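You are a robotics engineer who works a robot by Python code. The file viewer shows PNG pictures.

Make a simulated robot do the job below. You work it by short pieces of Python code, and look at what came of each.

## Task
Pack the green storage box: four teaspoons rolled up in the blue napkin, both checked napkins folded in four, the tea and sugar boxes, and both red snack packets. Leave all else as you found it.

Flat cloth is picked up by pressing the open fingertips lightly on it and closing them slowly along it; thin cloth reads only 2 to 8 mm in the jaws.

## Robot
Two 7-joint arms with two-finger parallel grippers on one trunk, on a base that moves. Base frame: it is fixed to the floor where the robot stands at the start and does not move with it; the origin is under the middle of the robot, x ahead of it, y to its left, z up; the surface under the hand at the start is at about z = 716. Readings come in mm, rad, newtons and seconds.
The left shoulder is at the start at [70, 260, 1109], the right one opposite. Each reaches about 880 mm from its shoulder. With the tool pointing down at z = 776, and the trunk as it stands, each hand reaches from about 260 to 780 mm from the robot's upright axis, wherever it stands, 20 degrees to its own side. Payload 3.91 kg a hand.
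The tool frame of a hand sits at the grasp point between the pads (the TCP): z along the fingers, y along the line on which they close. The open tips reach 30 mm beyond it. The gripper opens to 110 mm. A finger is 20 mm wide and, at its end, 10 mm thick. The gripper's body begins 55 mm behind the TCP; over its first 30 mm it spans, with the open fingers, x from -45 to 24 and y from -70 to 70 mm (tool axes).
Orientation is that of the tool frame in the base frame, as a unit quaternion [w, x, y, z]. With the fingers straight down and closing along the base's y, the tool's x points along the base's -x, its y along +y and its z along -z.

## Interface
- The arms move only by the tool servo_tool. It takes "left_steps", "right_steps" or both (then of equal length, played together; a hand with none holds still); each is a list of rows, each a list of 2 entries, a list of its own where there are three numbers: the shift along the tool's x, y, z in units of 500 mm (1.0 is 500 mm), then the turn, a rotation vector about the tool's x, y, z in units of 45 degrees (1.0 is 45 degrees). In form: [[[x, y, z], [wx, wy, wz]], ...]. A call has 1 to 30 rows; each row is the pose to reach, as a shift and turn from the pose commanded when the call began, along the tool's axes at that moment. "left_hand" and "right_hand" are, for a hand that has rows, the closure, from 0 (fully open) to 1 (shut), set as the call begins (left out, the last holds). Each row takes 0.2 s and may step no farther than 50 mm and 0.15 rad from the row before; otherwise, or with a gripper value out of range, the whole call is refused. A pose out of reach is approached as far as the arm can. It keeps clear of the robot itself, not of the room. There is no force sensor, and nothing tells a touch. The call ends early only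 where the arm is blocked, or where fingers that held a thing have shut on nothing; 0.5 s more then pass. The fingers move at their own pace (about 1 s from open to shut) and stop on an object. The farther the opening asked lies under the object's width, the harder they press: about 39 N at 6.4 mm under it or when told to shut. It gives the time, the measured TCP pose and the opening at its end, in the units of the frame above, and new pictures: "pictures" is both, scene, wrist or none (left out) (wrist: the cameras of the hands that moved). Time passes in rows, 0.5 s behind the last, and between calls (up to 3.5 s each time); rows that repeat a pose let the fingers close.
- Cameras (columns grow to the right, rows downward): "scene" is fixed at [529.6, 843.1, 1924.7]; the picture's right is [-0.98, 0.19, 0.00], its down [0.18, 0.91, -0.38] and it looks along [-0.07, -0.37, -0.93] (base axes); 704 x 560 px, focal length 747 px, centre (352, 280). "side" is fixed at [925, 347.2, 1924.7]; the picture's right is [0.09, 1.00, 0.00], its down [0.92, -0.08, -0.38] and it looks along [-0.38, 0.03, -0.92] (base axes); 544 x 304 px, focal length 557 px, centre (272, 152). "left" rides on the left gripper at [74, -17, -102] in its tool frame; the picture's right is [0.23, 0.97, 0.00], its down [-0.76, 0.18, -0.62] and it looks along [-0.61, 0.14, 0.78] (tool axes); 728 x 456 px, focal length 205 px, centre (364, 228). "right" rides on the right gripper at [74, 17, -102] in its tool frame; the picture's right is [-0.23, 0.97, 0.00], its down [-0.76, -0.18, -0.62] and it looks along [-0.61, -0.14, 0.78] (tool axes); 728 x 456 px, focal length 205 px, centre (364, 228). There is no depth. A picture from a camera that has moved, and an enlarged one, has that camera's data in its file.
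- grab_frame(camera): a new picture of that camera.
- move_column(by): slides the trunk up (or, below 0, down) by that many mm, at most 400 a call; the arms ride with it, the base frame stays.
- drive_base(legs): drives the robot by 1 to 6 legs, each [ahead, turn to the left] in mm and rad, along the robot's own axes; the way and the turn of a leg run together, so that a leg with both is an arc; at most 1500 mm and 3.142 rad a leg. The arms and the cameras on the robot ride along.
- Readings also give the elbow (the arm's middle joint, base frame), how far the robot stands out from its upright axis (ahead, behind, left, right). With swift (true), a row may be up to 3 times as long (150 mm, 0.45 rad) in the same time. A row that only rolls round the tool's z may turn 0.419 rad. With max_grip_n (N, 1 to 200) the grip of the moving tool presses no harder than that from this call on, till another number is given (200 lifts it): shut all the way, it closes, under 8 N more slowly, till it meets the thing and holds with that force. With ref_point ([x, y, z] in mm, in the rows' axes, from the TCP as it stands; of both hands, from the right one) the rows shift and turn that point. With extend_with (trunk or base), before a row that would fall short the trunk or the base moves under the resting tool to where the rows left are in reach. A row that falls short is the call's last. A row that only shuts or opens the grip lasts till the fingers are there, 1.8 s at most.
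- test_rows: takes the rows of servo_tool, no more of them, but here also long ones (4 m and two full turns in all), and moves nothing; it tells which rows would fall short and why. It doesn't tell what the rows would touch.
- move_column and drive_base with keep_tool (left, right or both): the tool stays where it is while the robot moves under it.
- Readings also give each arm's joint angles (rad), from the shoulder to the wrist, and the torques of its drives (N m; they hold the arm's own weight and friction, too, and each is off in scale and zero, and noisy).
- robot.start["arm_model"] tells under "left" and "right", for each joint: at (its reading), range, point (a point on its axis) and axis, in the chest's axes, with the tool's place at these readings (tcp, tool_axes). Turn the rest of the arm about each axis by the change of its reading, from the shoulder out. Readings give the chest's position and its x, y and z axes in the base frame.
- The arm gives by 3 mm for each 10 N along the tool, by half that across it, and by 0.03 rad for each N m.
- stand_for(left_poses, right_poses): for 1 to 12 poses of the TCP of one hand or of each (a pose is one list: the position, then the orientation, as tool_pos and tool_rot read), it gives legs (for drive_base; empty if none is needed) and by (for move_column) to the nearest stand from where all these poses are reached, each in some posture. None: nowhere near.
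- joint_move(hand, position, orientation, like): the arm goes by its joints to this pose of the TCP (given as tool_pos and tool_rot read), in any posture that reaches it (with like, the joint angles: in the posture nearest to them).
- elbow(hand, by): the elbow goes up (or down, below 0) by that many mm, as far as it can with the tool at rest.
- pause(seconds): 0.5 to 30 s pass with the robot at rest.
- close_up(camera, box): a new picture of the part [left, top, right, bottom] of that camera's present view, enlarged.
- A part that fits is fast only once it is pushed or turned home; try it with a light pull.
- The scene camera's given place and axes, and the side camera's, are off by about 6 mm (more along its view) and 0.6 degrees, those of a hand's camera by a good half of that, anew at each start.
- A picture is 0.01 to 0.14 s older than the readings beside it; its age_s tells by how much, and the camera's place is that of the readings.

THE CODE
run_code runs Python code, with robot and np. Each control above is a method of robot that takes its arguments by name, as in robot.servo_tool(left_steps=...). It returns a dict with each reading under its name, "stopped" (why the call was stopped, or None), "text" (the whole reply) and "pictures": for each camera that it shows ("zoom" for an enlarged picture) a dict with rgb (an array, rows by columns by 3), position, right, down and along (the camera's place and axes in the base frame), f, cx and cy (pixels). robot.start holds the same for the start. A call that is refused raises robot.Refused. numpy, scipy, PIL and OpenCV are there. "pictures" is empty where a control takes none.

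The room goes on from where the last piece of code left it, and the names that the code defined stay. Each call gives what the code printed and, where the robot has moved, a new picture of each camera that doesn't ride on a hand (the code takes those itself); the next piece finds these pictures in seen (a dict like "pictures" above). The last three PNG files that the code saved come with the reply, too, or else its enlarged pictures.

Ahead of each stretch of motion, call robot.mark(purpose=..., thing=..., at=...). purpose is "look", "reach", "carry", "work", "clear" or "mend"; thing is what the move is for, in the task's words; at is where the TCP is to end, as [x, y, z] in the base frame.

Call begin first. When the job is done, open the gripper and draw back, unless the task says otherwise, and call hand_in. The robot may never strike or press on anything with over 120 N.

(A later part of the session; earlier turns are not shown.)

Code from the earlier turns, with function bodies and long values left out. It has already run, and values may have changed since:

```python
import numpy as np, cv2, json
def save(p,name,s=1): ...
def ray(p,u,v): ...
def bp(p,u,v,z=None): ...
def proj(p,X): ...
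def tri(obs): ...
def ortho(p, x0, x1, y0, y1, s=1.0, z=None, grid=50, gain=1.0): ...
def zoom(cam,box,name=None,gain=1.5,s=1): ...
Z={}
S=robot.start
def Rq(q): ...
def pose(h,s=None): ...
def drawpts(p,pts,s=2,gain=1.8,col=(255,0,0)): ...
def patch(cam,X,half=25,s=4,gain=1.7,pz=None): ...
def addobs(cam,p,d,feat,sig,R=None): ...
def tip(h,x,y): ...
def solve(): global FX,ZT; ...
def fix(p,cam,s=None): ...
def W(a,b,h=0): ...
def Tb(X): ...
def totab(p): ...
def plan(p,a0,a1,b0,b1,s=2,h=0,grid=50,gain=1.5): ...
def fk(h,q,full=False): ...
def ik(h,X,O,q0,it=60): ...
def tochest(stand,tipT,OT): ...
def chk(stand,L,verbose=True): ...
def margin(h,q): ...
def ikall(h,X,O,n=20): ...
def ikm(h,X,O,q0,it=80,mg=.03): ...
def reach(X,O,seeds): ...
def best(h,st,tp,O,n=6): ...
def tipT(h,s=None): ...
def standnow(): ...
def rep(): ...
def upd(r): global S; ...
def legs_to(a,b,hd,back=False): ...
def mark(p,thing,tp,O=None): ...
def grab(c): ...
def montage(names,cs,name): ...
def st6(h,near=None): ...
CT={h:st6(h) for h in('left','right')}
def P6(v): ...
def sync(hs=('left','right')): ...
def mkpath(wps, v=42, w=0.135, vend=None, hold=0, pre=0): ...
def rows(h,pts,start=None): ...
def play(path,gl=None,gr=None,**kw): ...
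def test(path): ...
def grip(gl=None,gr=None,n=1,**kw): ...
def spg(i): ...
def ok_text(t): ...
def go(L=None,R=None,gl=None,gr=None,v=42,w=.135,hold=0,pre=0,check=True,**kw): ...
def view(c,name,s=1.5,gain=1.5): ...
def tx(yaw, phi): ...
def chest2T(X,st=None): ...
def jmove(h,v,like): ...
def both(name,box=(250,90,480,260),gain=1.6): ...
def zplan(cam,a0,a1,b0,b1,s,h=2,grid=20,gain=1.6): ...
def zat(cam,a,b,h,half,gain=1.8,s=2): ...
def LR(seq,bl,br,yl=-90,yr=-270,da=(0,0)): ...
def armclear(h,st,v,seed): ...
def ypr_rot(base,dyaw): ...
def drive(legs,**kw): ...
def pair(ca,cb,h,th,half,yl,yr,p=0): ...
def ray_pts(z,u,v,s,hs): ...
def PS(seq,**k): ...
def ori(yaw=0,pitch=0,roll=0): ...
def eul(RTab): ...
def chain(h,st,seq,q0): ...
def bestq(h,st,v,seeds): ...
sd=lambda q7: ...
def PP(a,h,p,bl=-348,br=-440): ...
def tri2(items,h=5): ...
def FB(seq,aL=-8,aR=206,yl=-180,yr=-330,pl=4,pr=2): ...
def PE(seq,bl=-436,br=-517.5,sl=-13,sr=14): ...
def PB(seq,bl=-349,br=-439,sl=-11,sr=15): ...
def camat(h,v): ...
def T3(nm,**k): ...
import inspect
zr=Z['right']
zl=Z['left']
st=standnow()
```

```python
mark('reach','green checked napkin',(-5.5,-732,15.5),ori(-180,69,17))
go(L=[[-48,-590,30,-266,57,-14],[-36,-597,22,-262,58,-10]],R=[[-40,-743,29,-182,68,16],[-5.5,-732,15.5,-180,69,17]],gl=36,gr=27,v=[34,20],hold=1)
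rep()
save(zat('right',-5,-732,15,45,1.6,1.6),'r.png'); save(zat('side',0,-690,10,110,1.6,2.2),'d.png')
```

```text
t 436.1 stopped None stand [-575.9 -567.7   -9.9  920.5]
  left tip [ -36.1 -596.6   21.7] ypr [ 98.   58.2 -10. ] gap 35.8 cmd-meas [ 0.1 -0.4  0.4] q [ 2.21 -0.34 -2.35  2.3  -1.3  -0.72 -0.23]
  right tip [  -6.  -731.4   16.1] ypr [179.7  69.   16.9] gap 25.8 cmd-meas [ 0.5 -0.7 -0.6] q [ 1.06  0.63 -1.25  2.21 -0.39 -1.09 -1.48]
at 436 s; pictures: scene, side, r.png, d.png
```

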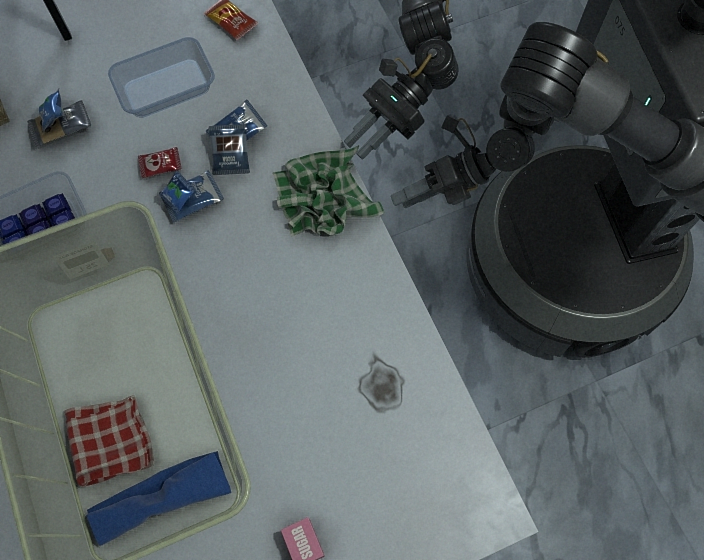

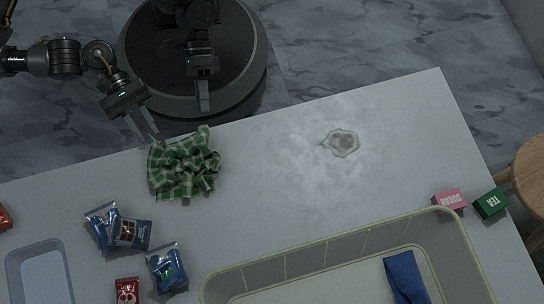

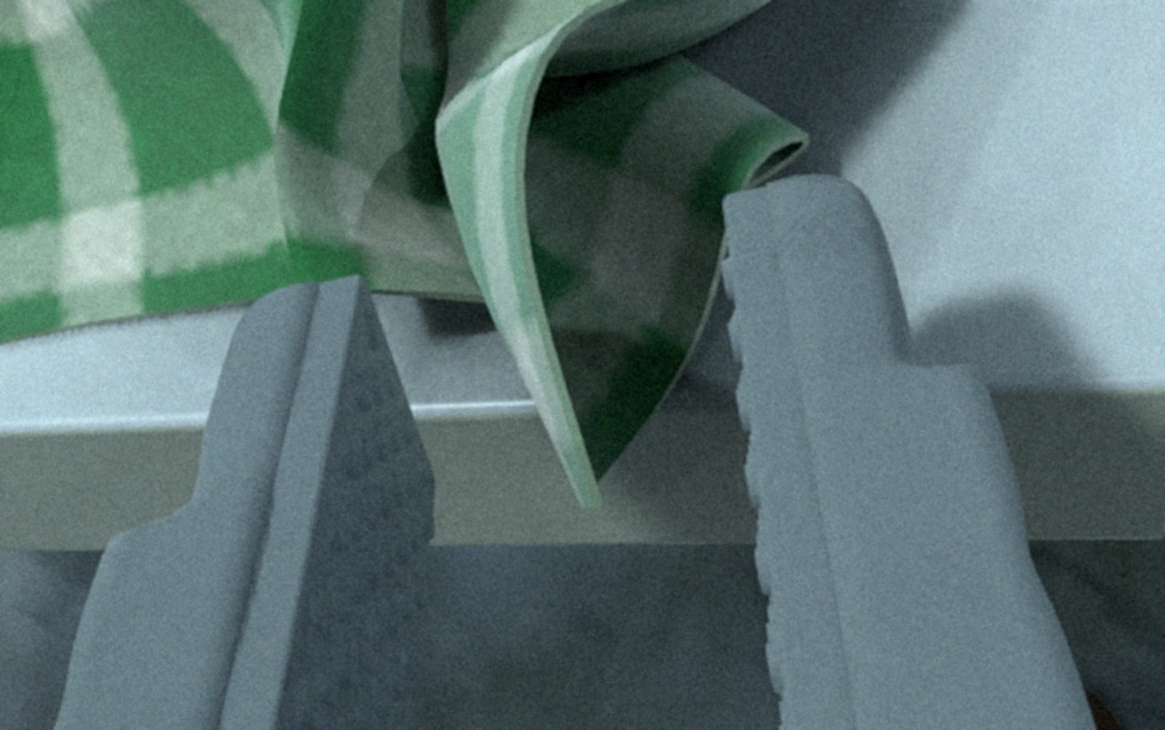

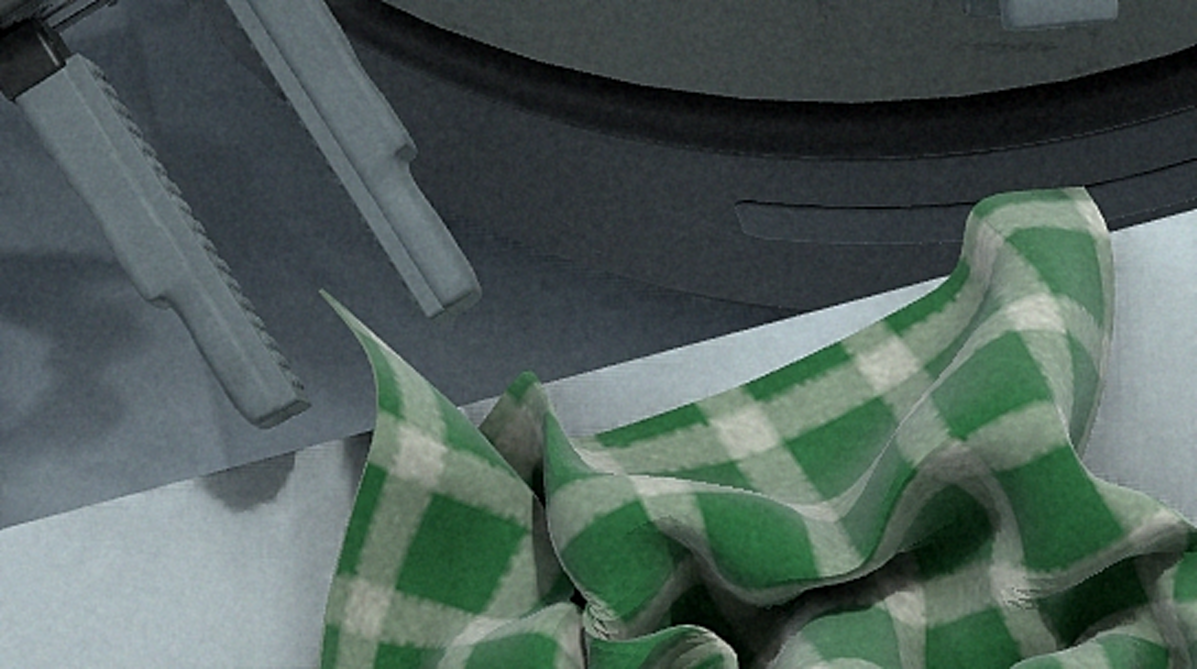

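```python
grip(gr=0,max_grip_n=15)
mark('work','green checked napkin',(-22,-741,16),ori(-195,66,17))
go(R=[[-22,-741,16,-192,66,17]],v=12)
rep()
save(zat('right',-15,-735,15,55,1.6,1.6),'r.png'); save(zat('side',0,-690,10,110,1.6,2.2),'d.png'); save(zat('left',-5,-612,8,45,1.8,1.6),'l.png')
```

```text
t 439.0 stopped None stand [-575.8 -567.5   -9.9  920.5]
  left tip [ -36.  -596.4   21.6] ypr [ 98.   58.2 -10. ] gap 35.8 cmd-meas [ 0.1 -0.6  0.5] q [ 2.21 -0.34 -2.35  2.3  -1.3  -0.72 -0.23]
  right tip [ -22.4 -741.2   16. ] ypr [167.9  66.   16.8] gap 1.8 cmd-meas [ 0.4  0.1 -0. ] q [ 1.15  0.65 -1.26  2.26 -0.69 -1.08 -0.94]
at 439 s; pictures: scene, side, r.png, d.png, l.png
```

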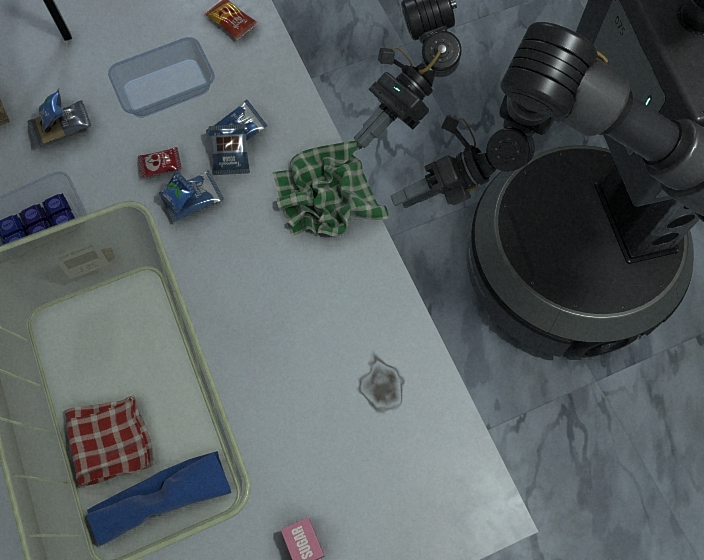

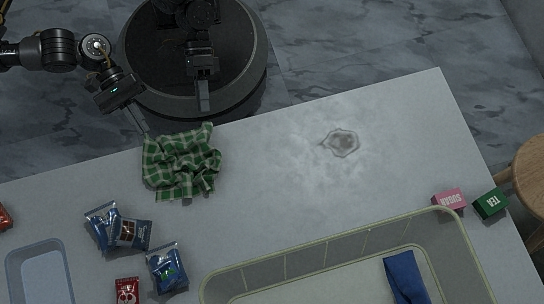

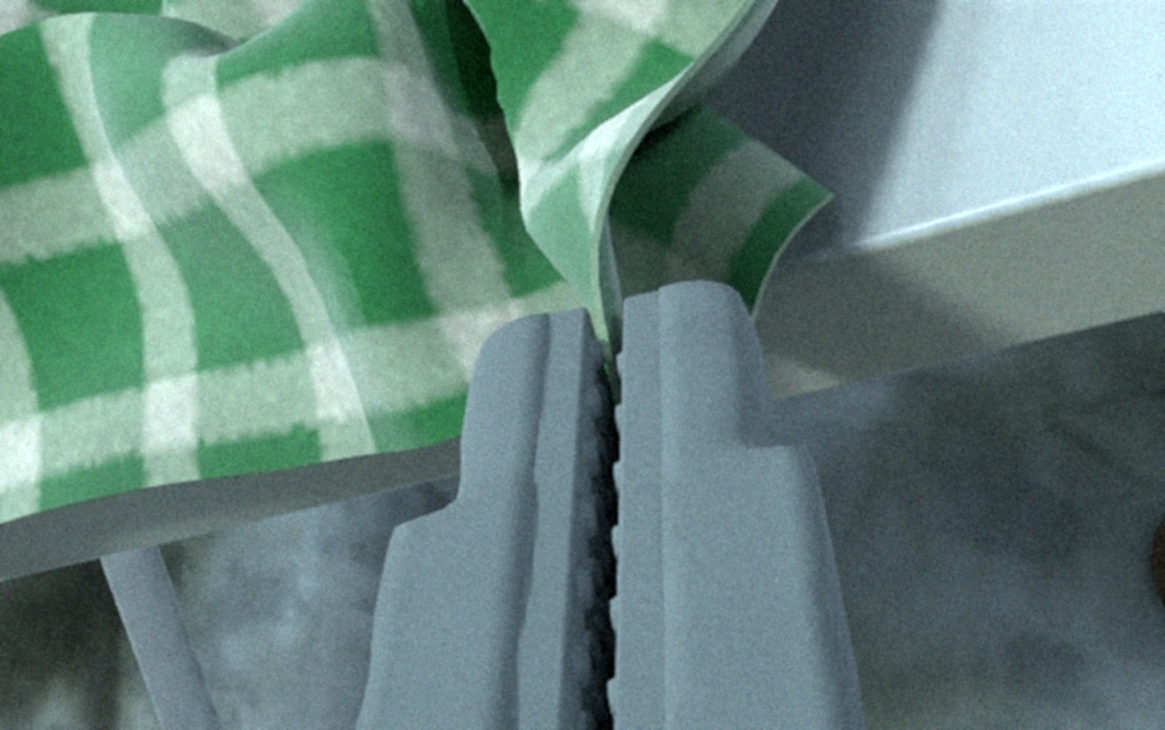

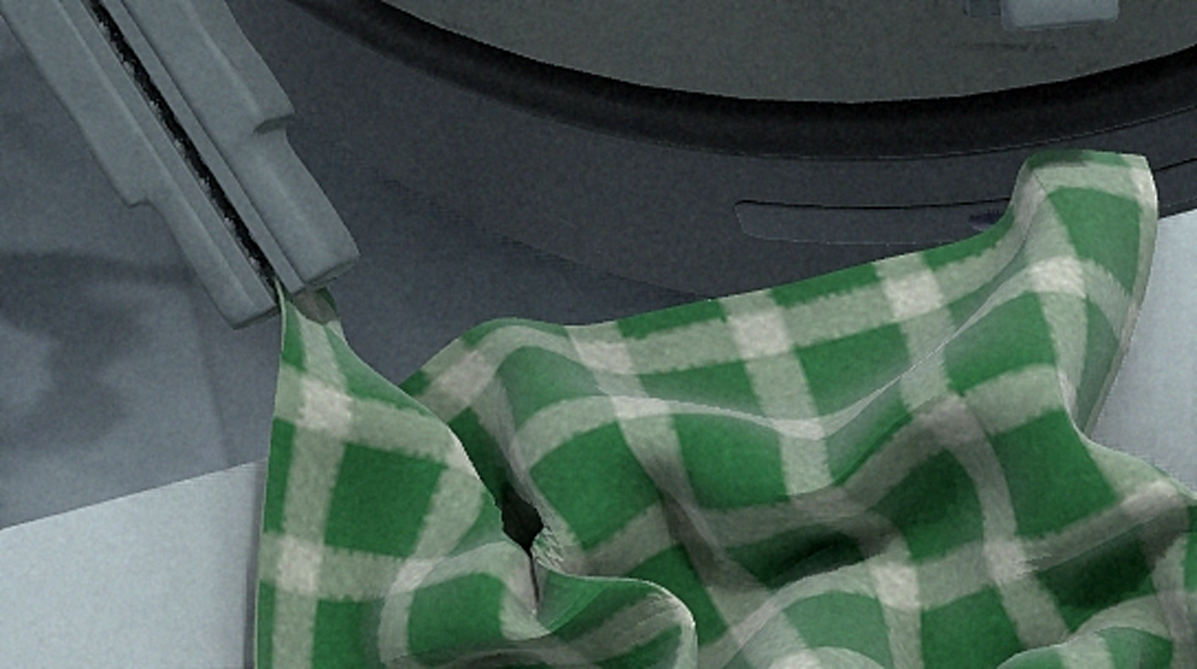

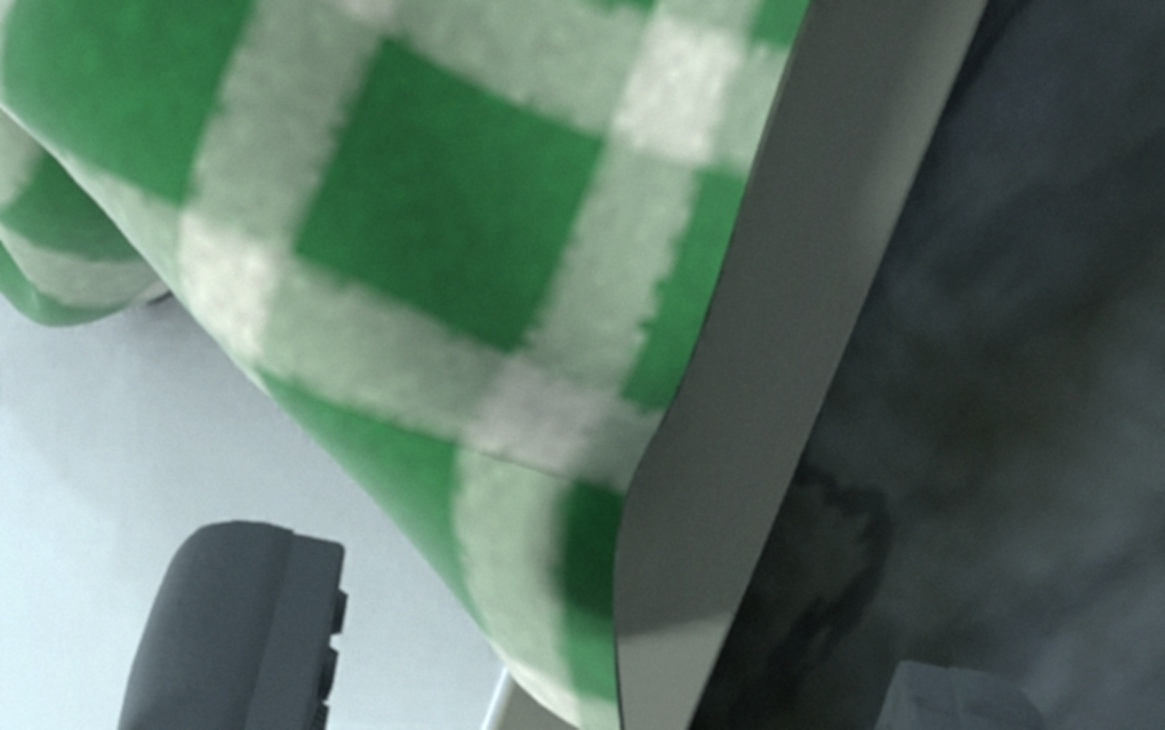

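```python
a=zat('left',-12,-600,8,45,1.8,1.6); zl=Z['left']; save(a,'l.png')
a=zat('scene',-5,-600,8,45,1.6,1.7); zs=Z['scene']; save(a,'s.png')
a=zat('side',-5,-600,8,55,1.6,2.2); zd=Z['side']; save(a,'d.png')
```

```text
at 439 s; pictures: l.png, s.png, d.png
```

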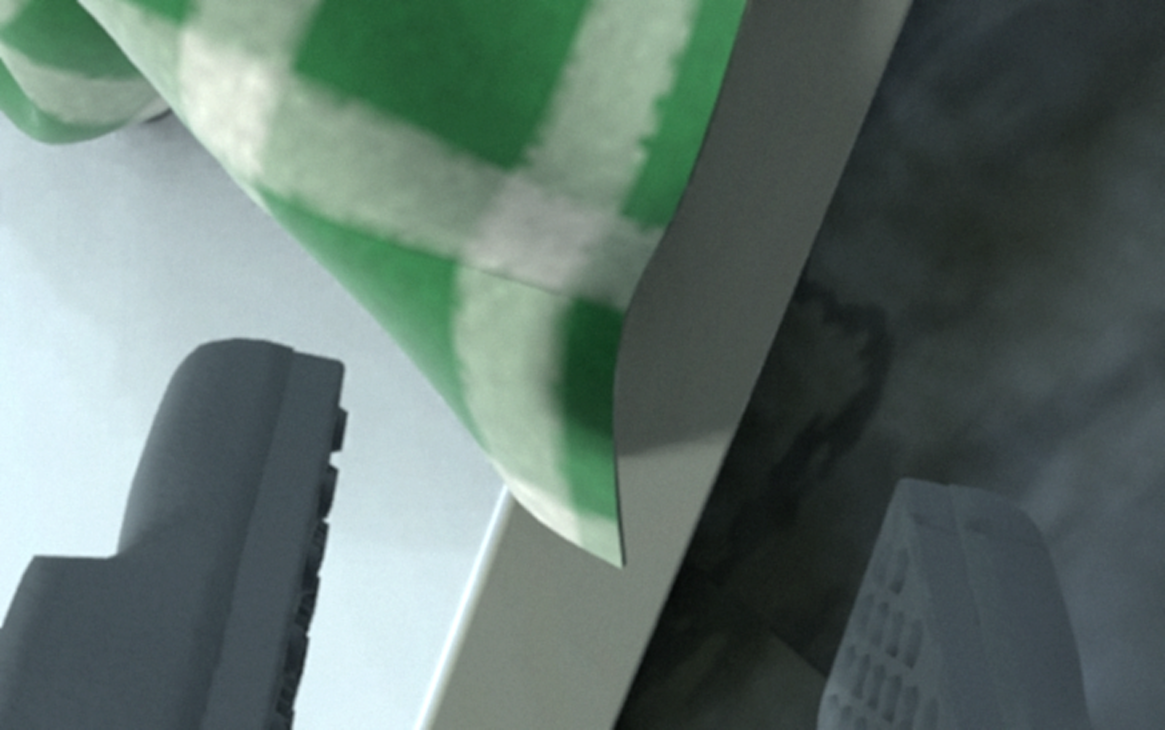

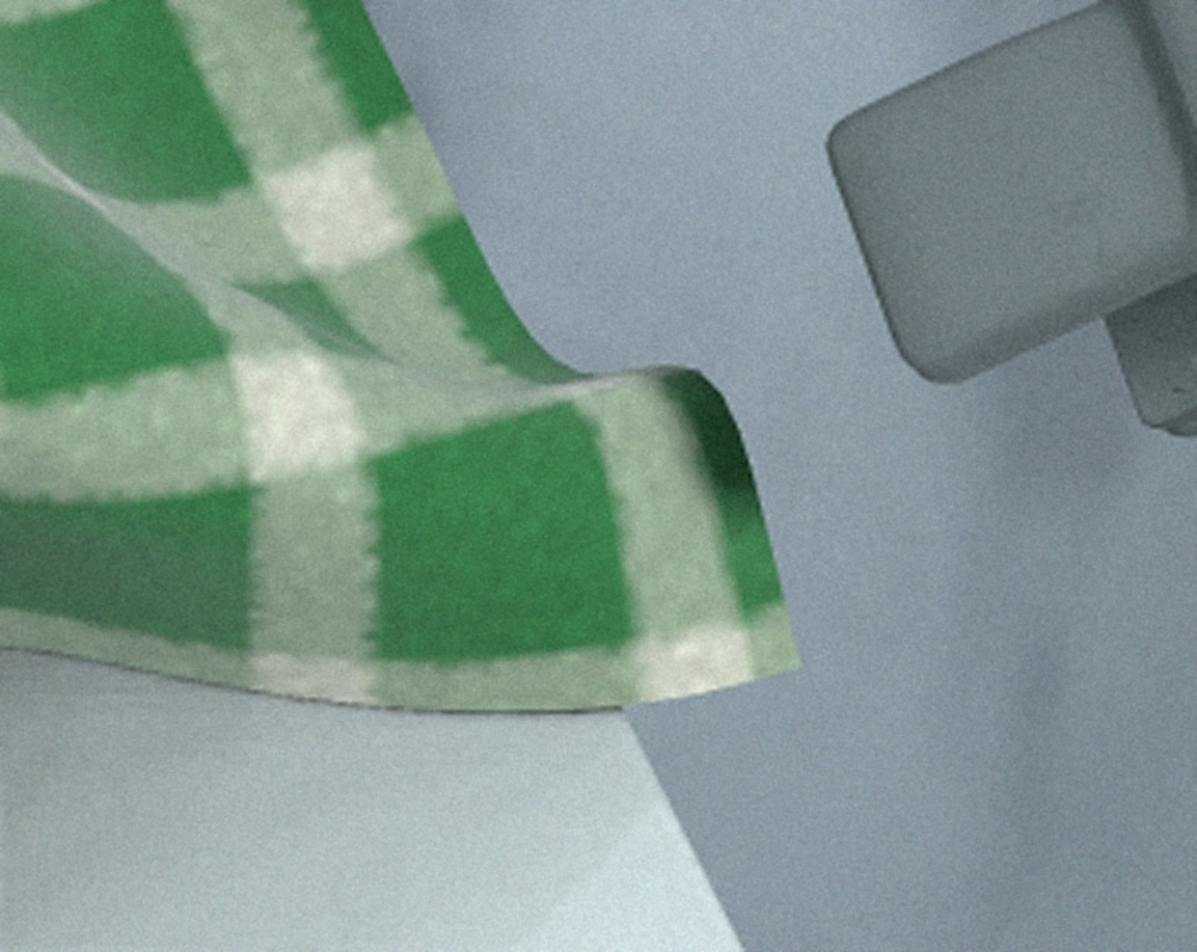

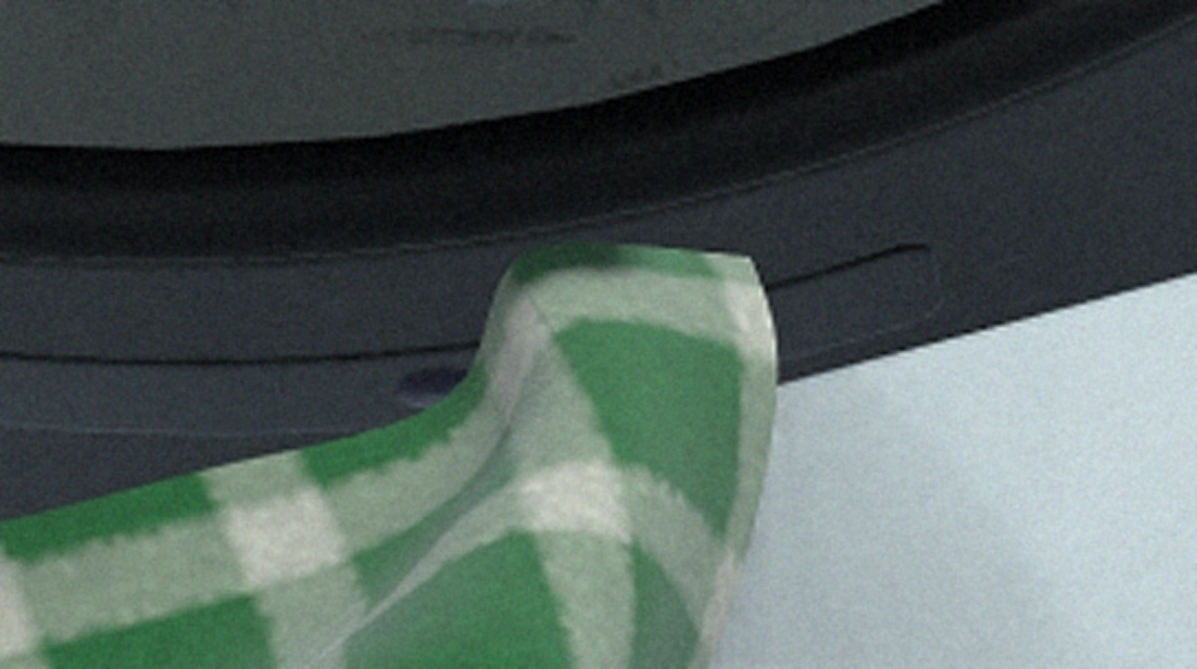

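```python
T3('tip',l=(623,567),s=(800,665),d=(750,258))
T3('arch',l=(627,308),s=(690,369),d=(512,266))
T3('white1',l=(540,235),d=(505,345))
T3('white2',l=(225,95),s=(298,418),d=(575,505))
T3('white3',s=(330,205),d=(283,537))
```

```text
tip [ -14.2 -584.5   -1.5] [0.1 0.4 0.3]
arch [ -14.6 -606.2    8.6] [0.1 0.2 0.2]
white1 [  -5.4 -608.3   11.6] [0.5 0.5]
white2 [  18.9 -606.5   26.5] [0.6 0.8 0.4]
white3 [   3.2 -633.1    2.4] [0.1 0.1]
at 439 s; pictures: none, as the robot has not moved
```

```python
mark('reach','green checked napkin',(-0.7,-595,7),ori(-256,61,-4))
go(L=[[-19,-595,15,-257,61,-5],[-0.7,-595,7,-256,61,-4]],v=[24,14],hold=1)
rep()
grip(gl=0,max_grip_n=15)
rep()
save(zat('left',-3,-598,8,45,1.8,1.6),'l.png'); save(zat('scene',-5,-600,8,45,1.6,1.7),'s.png')
```

```text
t 440.5 stopped None stand [-575.8 -567.7   -9.9  920.4]
  left tip [-5.000e-01 -5.945e+02  6.200e+00] ypr [103.9  61.   -4.3] gap 35.8 cmd-meas [-0.2 -0.7  0.8] q [ 2.09 -0.32 -2.36  2.13 -1.41 -0.68 -0.2 ]
  right tip [ -22.2 -741.2   15.9] ypr [167.9  66.   16.8] gap 1.8 cmd-meas [0.2 0.1 0.1] q [ 1.15  0.65 -1.26  2.26 -0.69 -1.08 -0.94]
t 442.7 stopped None stand [-575.9 -567.7   -9.9  920.5]
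  left tip [  -0.7 -594.8    6.9] ypr [104.   61.   -3.9] gap 1.8 cmd-meas [-0.  -0.2  0.1] q [ 2.09 -0.32 -2.36  2.13 -1.41 -0.67 -0.2 ]
  right tip [ -22.3 -741.2   16. ] ypr [168.   66.1  16.7] gap 1.8 cmd-meas [ 0.3  0.  -0. ] q [ 1.15  0.65 -1.26  2.26 -0.69 -1.08 -0.94]
at 443 s; pictures: scene, side, l.png, s.png
```

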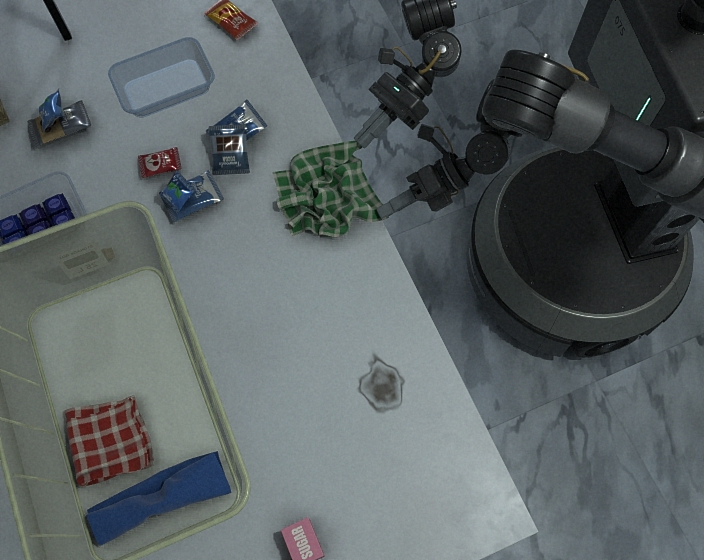

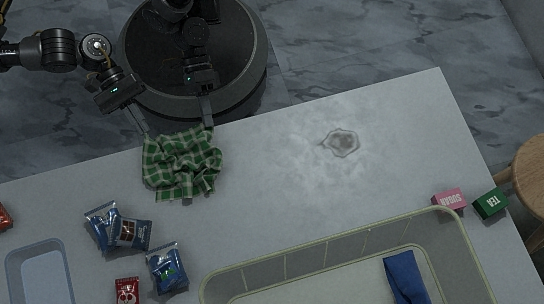

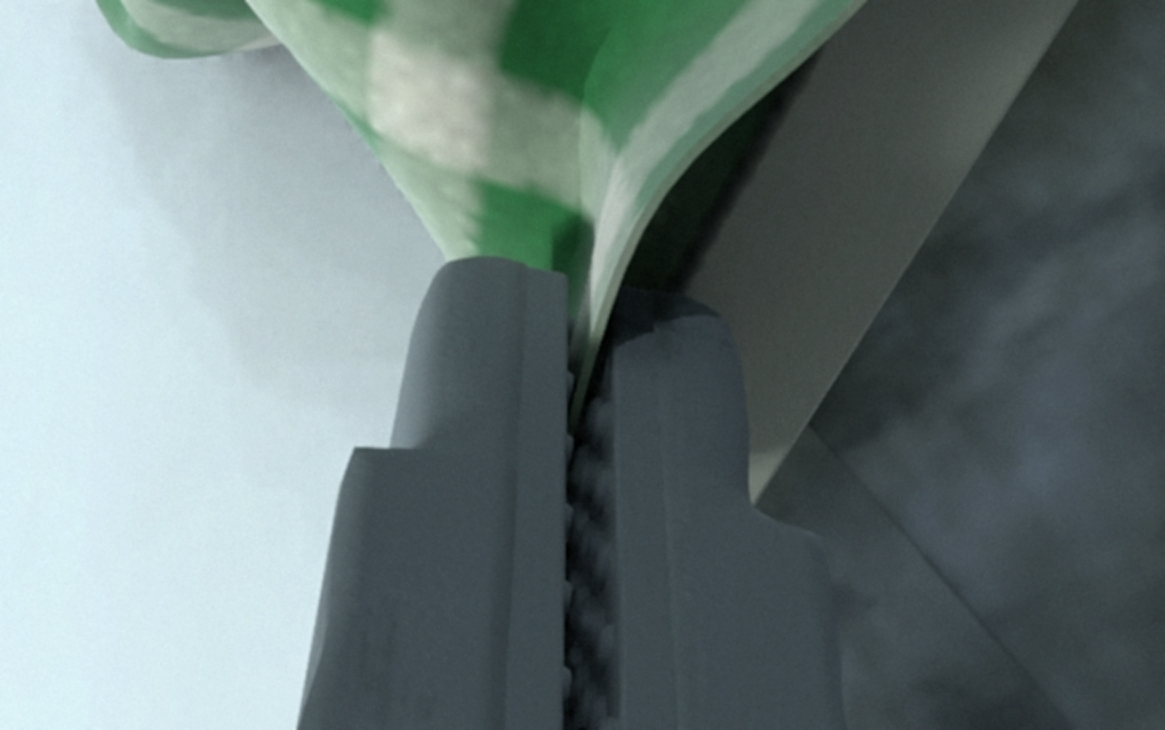

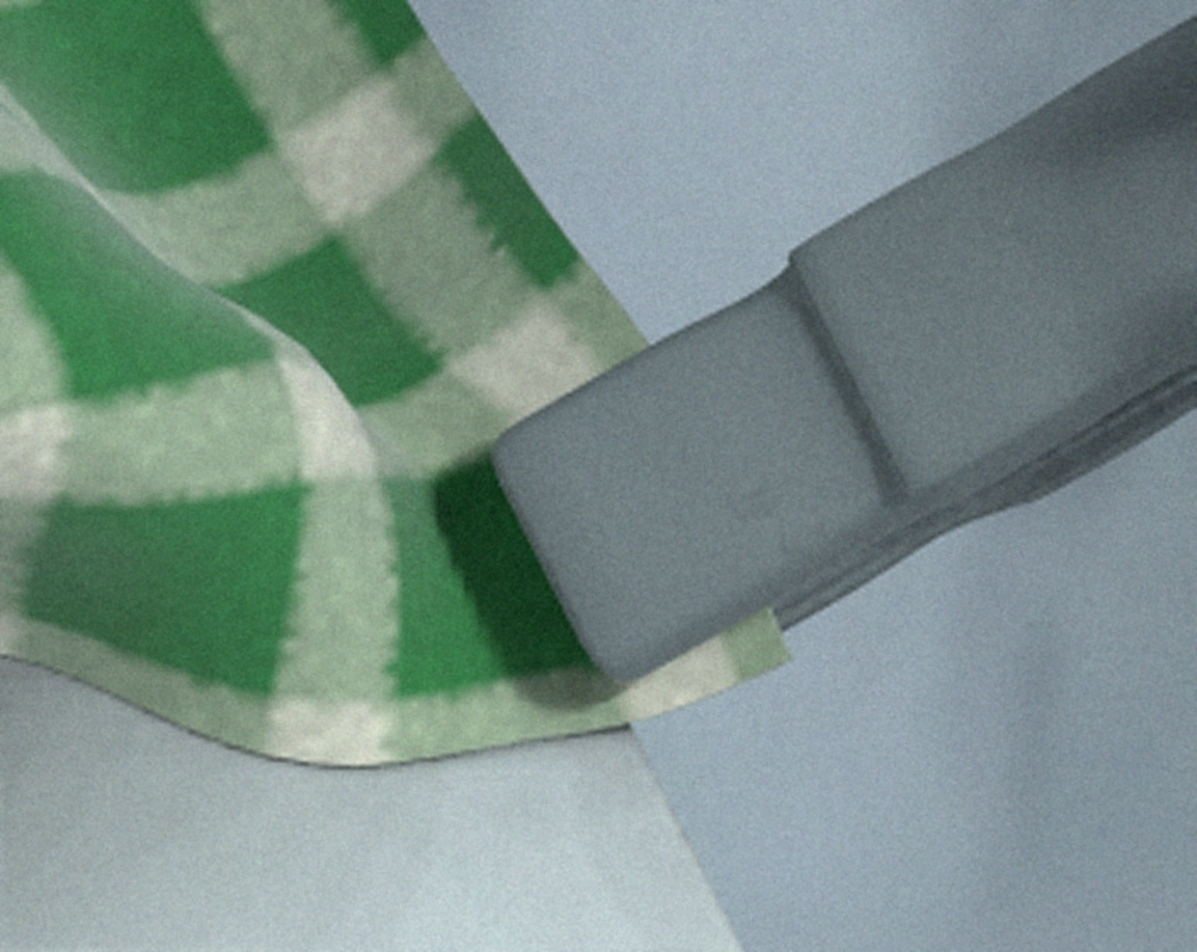

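```python
L=[[0,-580,65,-258,48,-7],[5,-548,175,-258,22,-8]]
R=[[-5,-745,70,-212,52,20],[25,-738,175,-240,22,24]]
mark('work','green checked napkin',(15,-640,300))
go(L=L,R=R,v=40)
upd(robot.move_column(by=130)); sync(); rep()
view('left','l.png',1.4,1.5); view('right','r.png',1.4,1.5)
save(zat('side',10,-640,200,230,1.6,2.2),'d.png')
```

```text
t 447.7 stopped None stand [-575.3 -567.6   -9.9 1050.8]
  left tip [   5.9 -547.3  304.1] ypr [101.9  22.   -8. ] gap 1.8 cmd-meas [-0. -0.  0.] q [ 2.41  0.3  -2.03  1.8  -1.09  0.34 -1.28]
  right tip [  25.  -738.   304.4] ypr [120.   21.9  24. ] gap 1.8 cmd-meas [-0. -0.  0.] q [ 1.98  0.4  -1.5   1.46 -1.26  0.3   0.44]
at 449 s; pictures: scene, side, l.png, r.png, d.png
```

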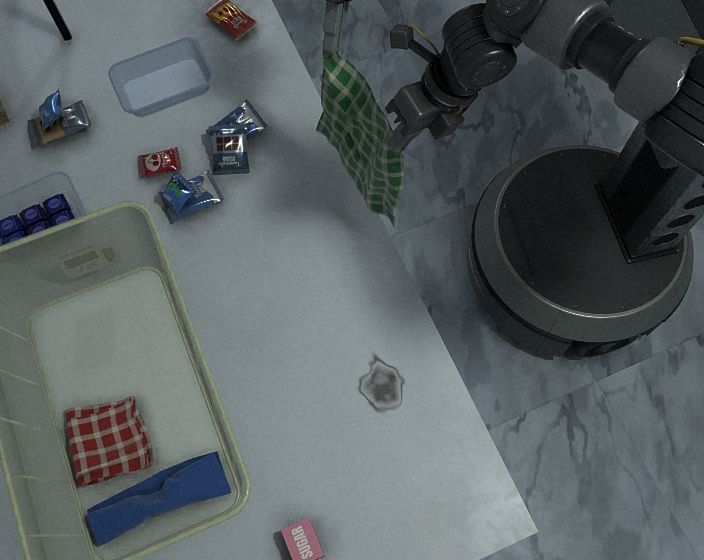

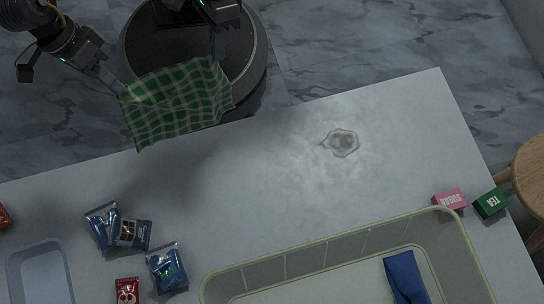

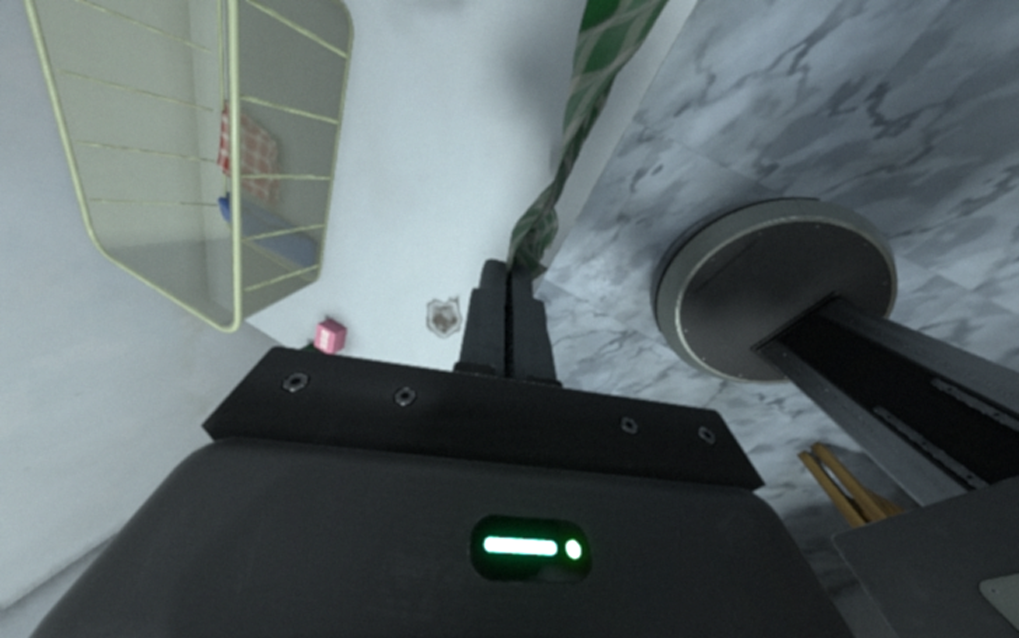

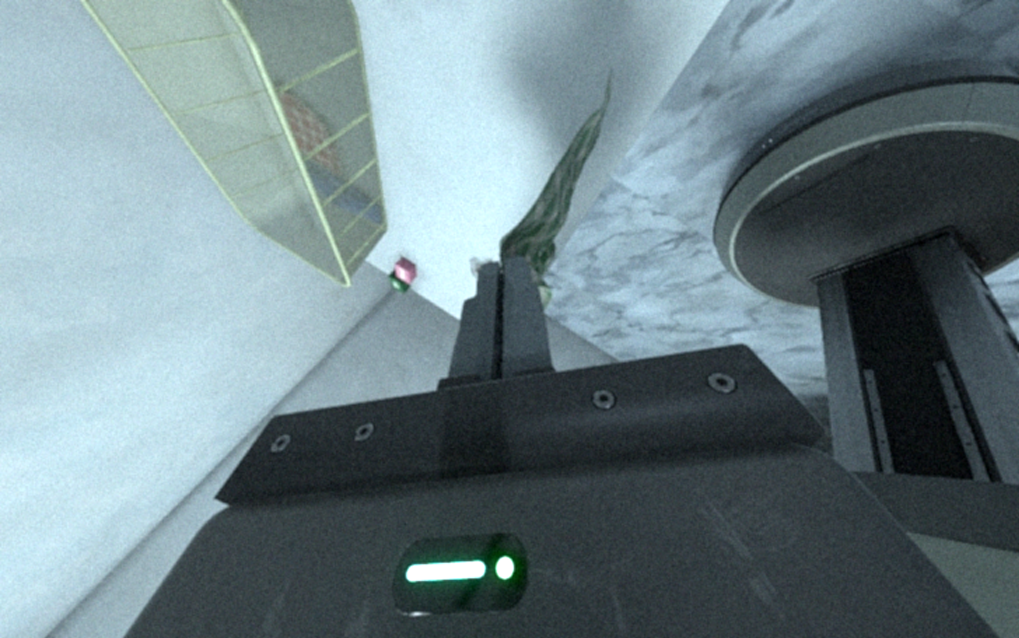

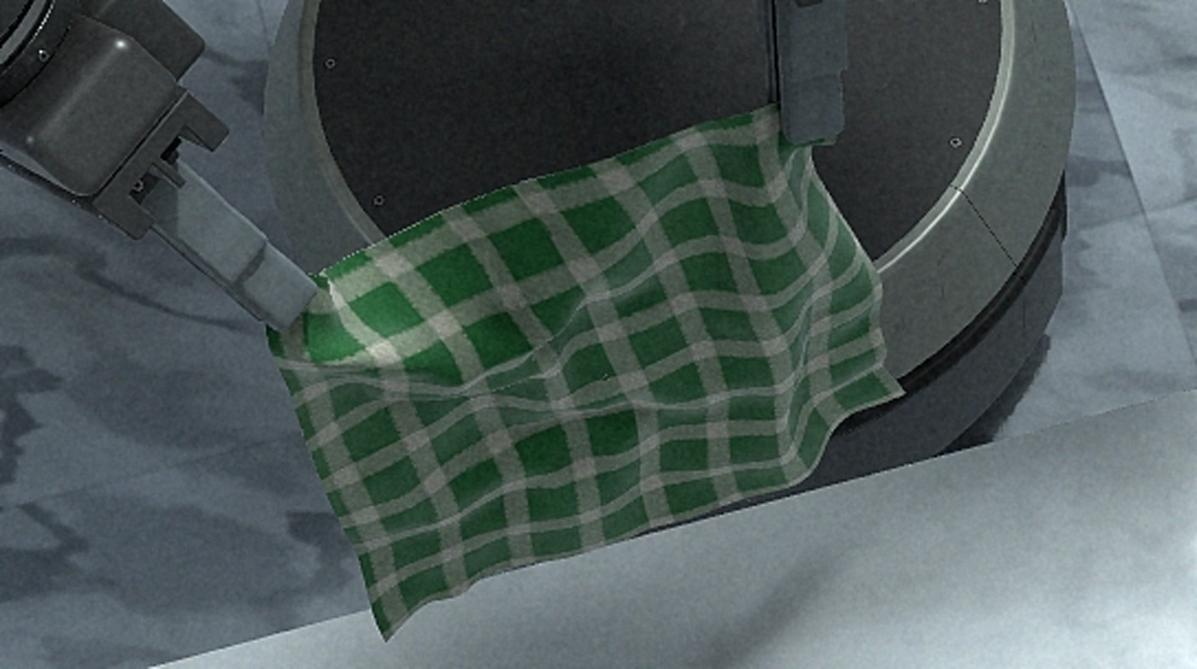

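```python
a=zat('scene',10,-640,200,170,1.8,1.7); zs=Z['scene']; save(a,'s.png')
a=zat('side',10,-640,200,170,1.8,2.2); zd=Z['side']; save(a,'d.png')
```

```text
at 449 s; pictures: s.png, d.png
```

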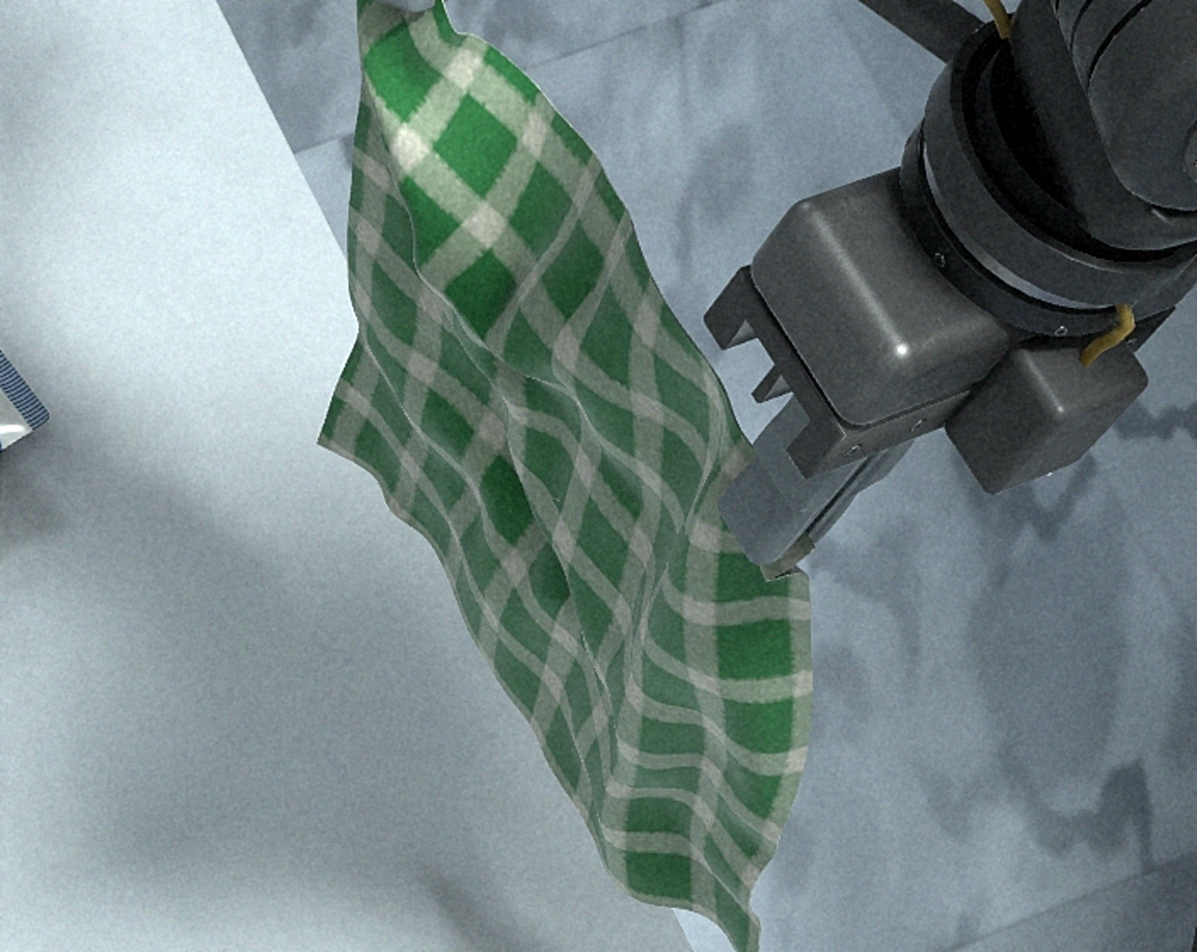

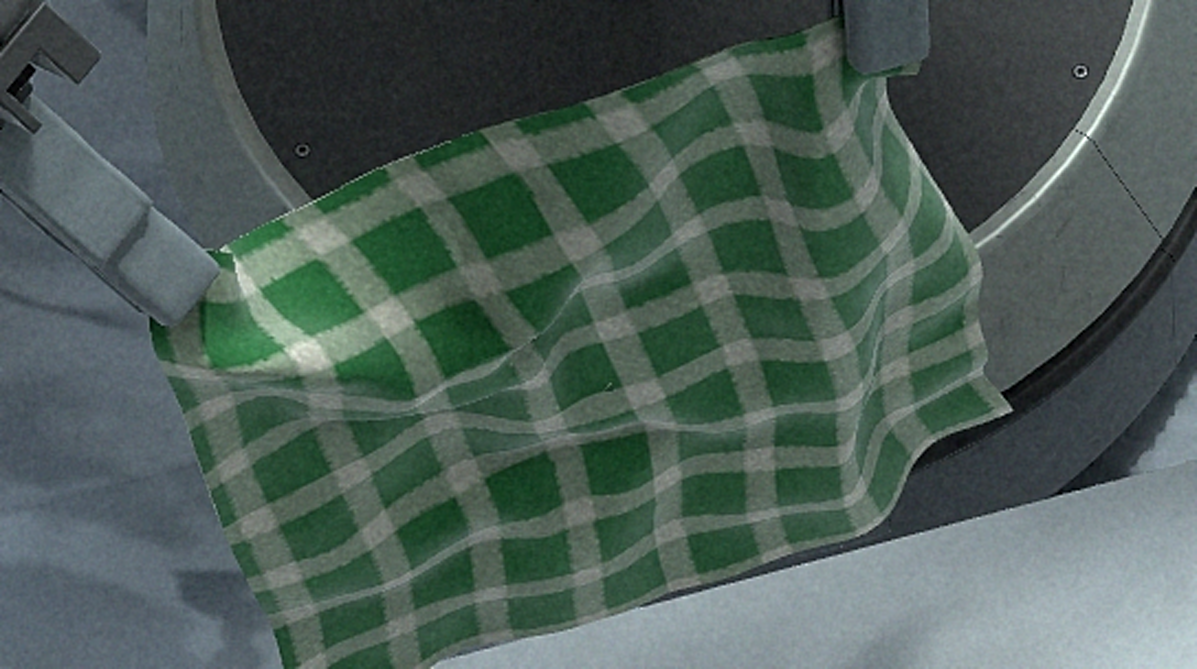

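```python
pts=[T3('w2',s=(462,70),d=(322,238)),T3('w3',s=(535,125),d=(420,185)),T3('w4',s=(585,180),d=(515,150)),T3('w5',s=(620,245),d=(620,118)),T3('w6',s=(645,325),d=(720,68))]
print(np.linalg.norm(np.diff(pts,axis=0),axis=1))
T3('r2a',s=(408,148),d=(305,355));T3('r2b',s=(485,225),d=(392,318))
a=zat('scene',10,-640,150,200,1.8,1.7); zs=Z['scene']; save(a,'s.png')
a=zat('side',20,-640,150,200,1.8,2.2); zd=Z['side']; save(a,'d.png')
```

```text
w2 [  26.4 -699.1  317.7] [1.9 1.9]
w3 [  18.  -672.5  319.9] [3.5 3.5]
w4 [  15.8 -647.4  324. ] [5. 5.]
w5 [  18.7 -619.7  332. ] [5.5 5.5]
w6 [  22.6 -590.8  342.7] [1.8 1.8]
[28.00887747 25.50007166 28.98923928 31.10249351]
r2a [  35.9 -713.6  275.6] [0.2 0.2]
r2b [  23.2 -690.7  262. ] [0.3 0.3]
at 449 s; pictures: s.png, d.png
```

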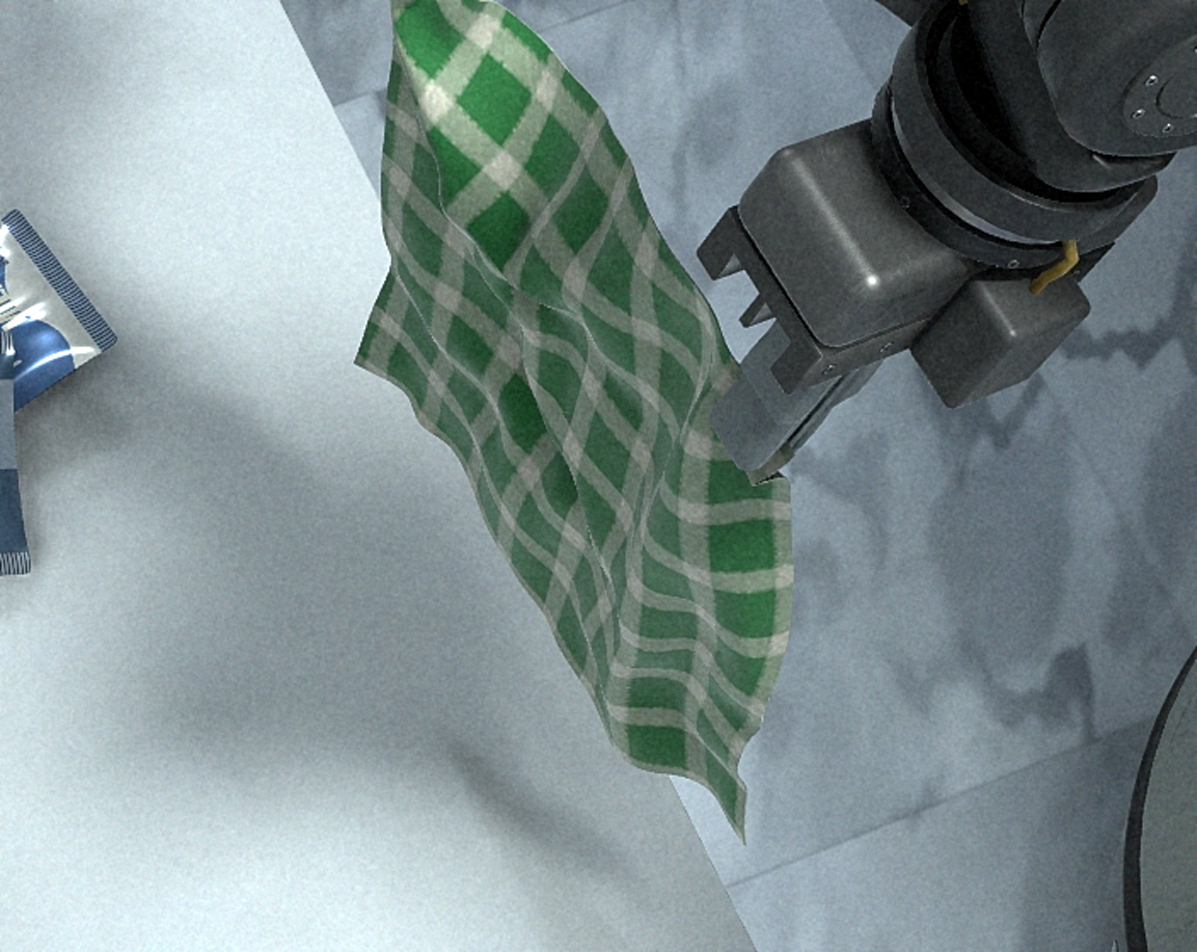

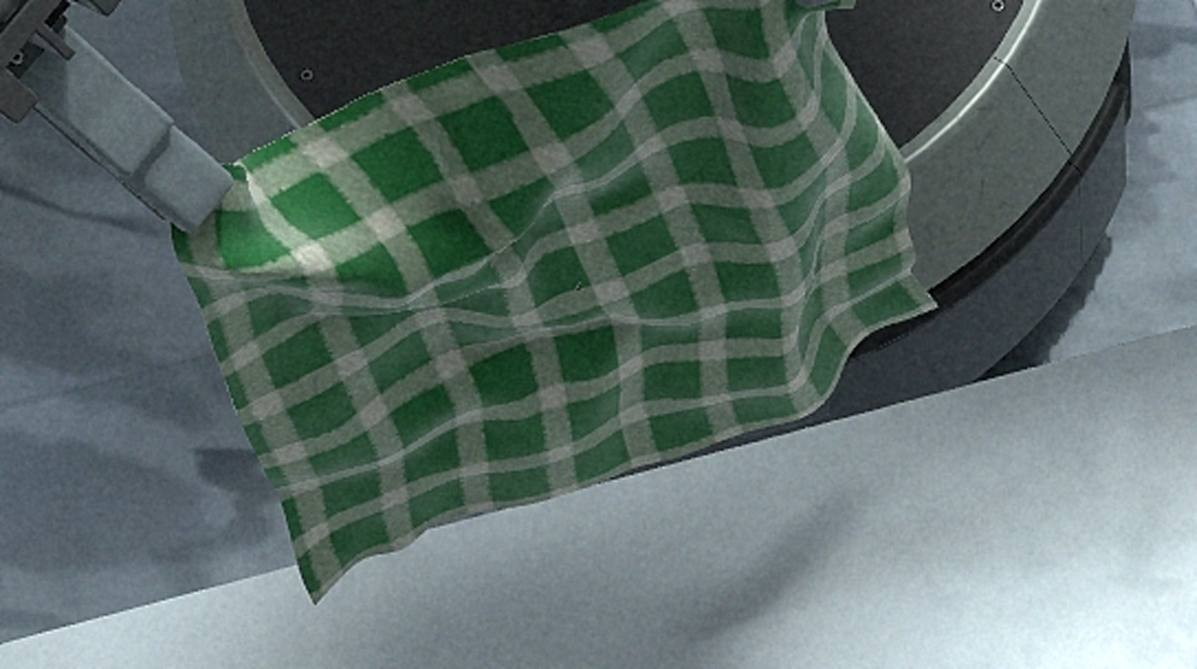

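```python
A=T3('hemR',s=(356,362),d=(315,604)); B=T3('hemL',s=(745,845),d=(938,307)); print(np.linalg.norm(A-B))
T3('hem bump',s=(625,757),d=(812,410))
T3('tl',s=(752,484),d=(853,7))
# second row whites
r=[T3('r2a',s=(437,102),d=(305,255)),T3('r2b',s=(502,168),d=(385,225))]
print(np.linalg.norm(r[0]-r[1]))
```

```text
hemR [  53.9 -759.7   79.3] [0.4 0.4]
hemL [   7.3 -524.7   83.8] [0.5 0.5]
239.67577497945751
hem bump [  28.3 -577.2   72.5] [0.3 0.3]
tl [   9.6 -539.1  294.1] [0.5 0.5]
r2a [  34.4 -714.5  274.1] [0.7 0.7]
r2b [  23.4 -691.1  262.3] [0.4 0.4]
28.449093934627914
at 449 s; pictures: none, as the robot has not moved
```

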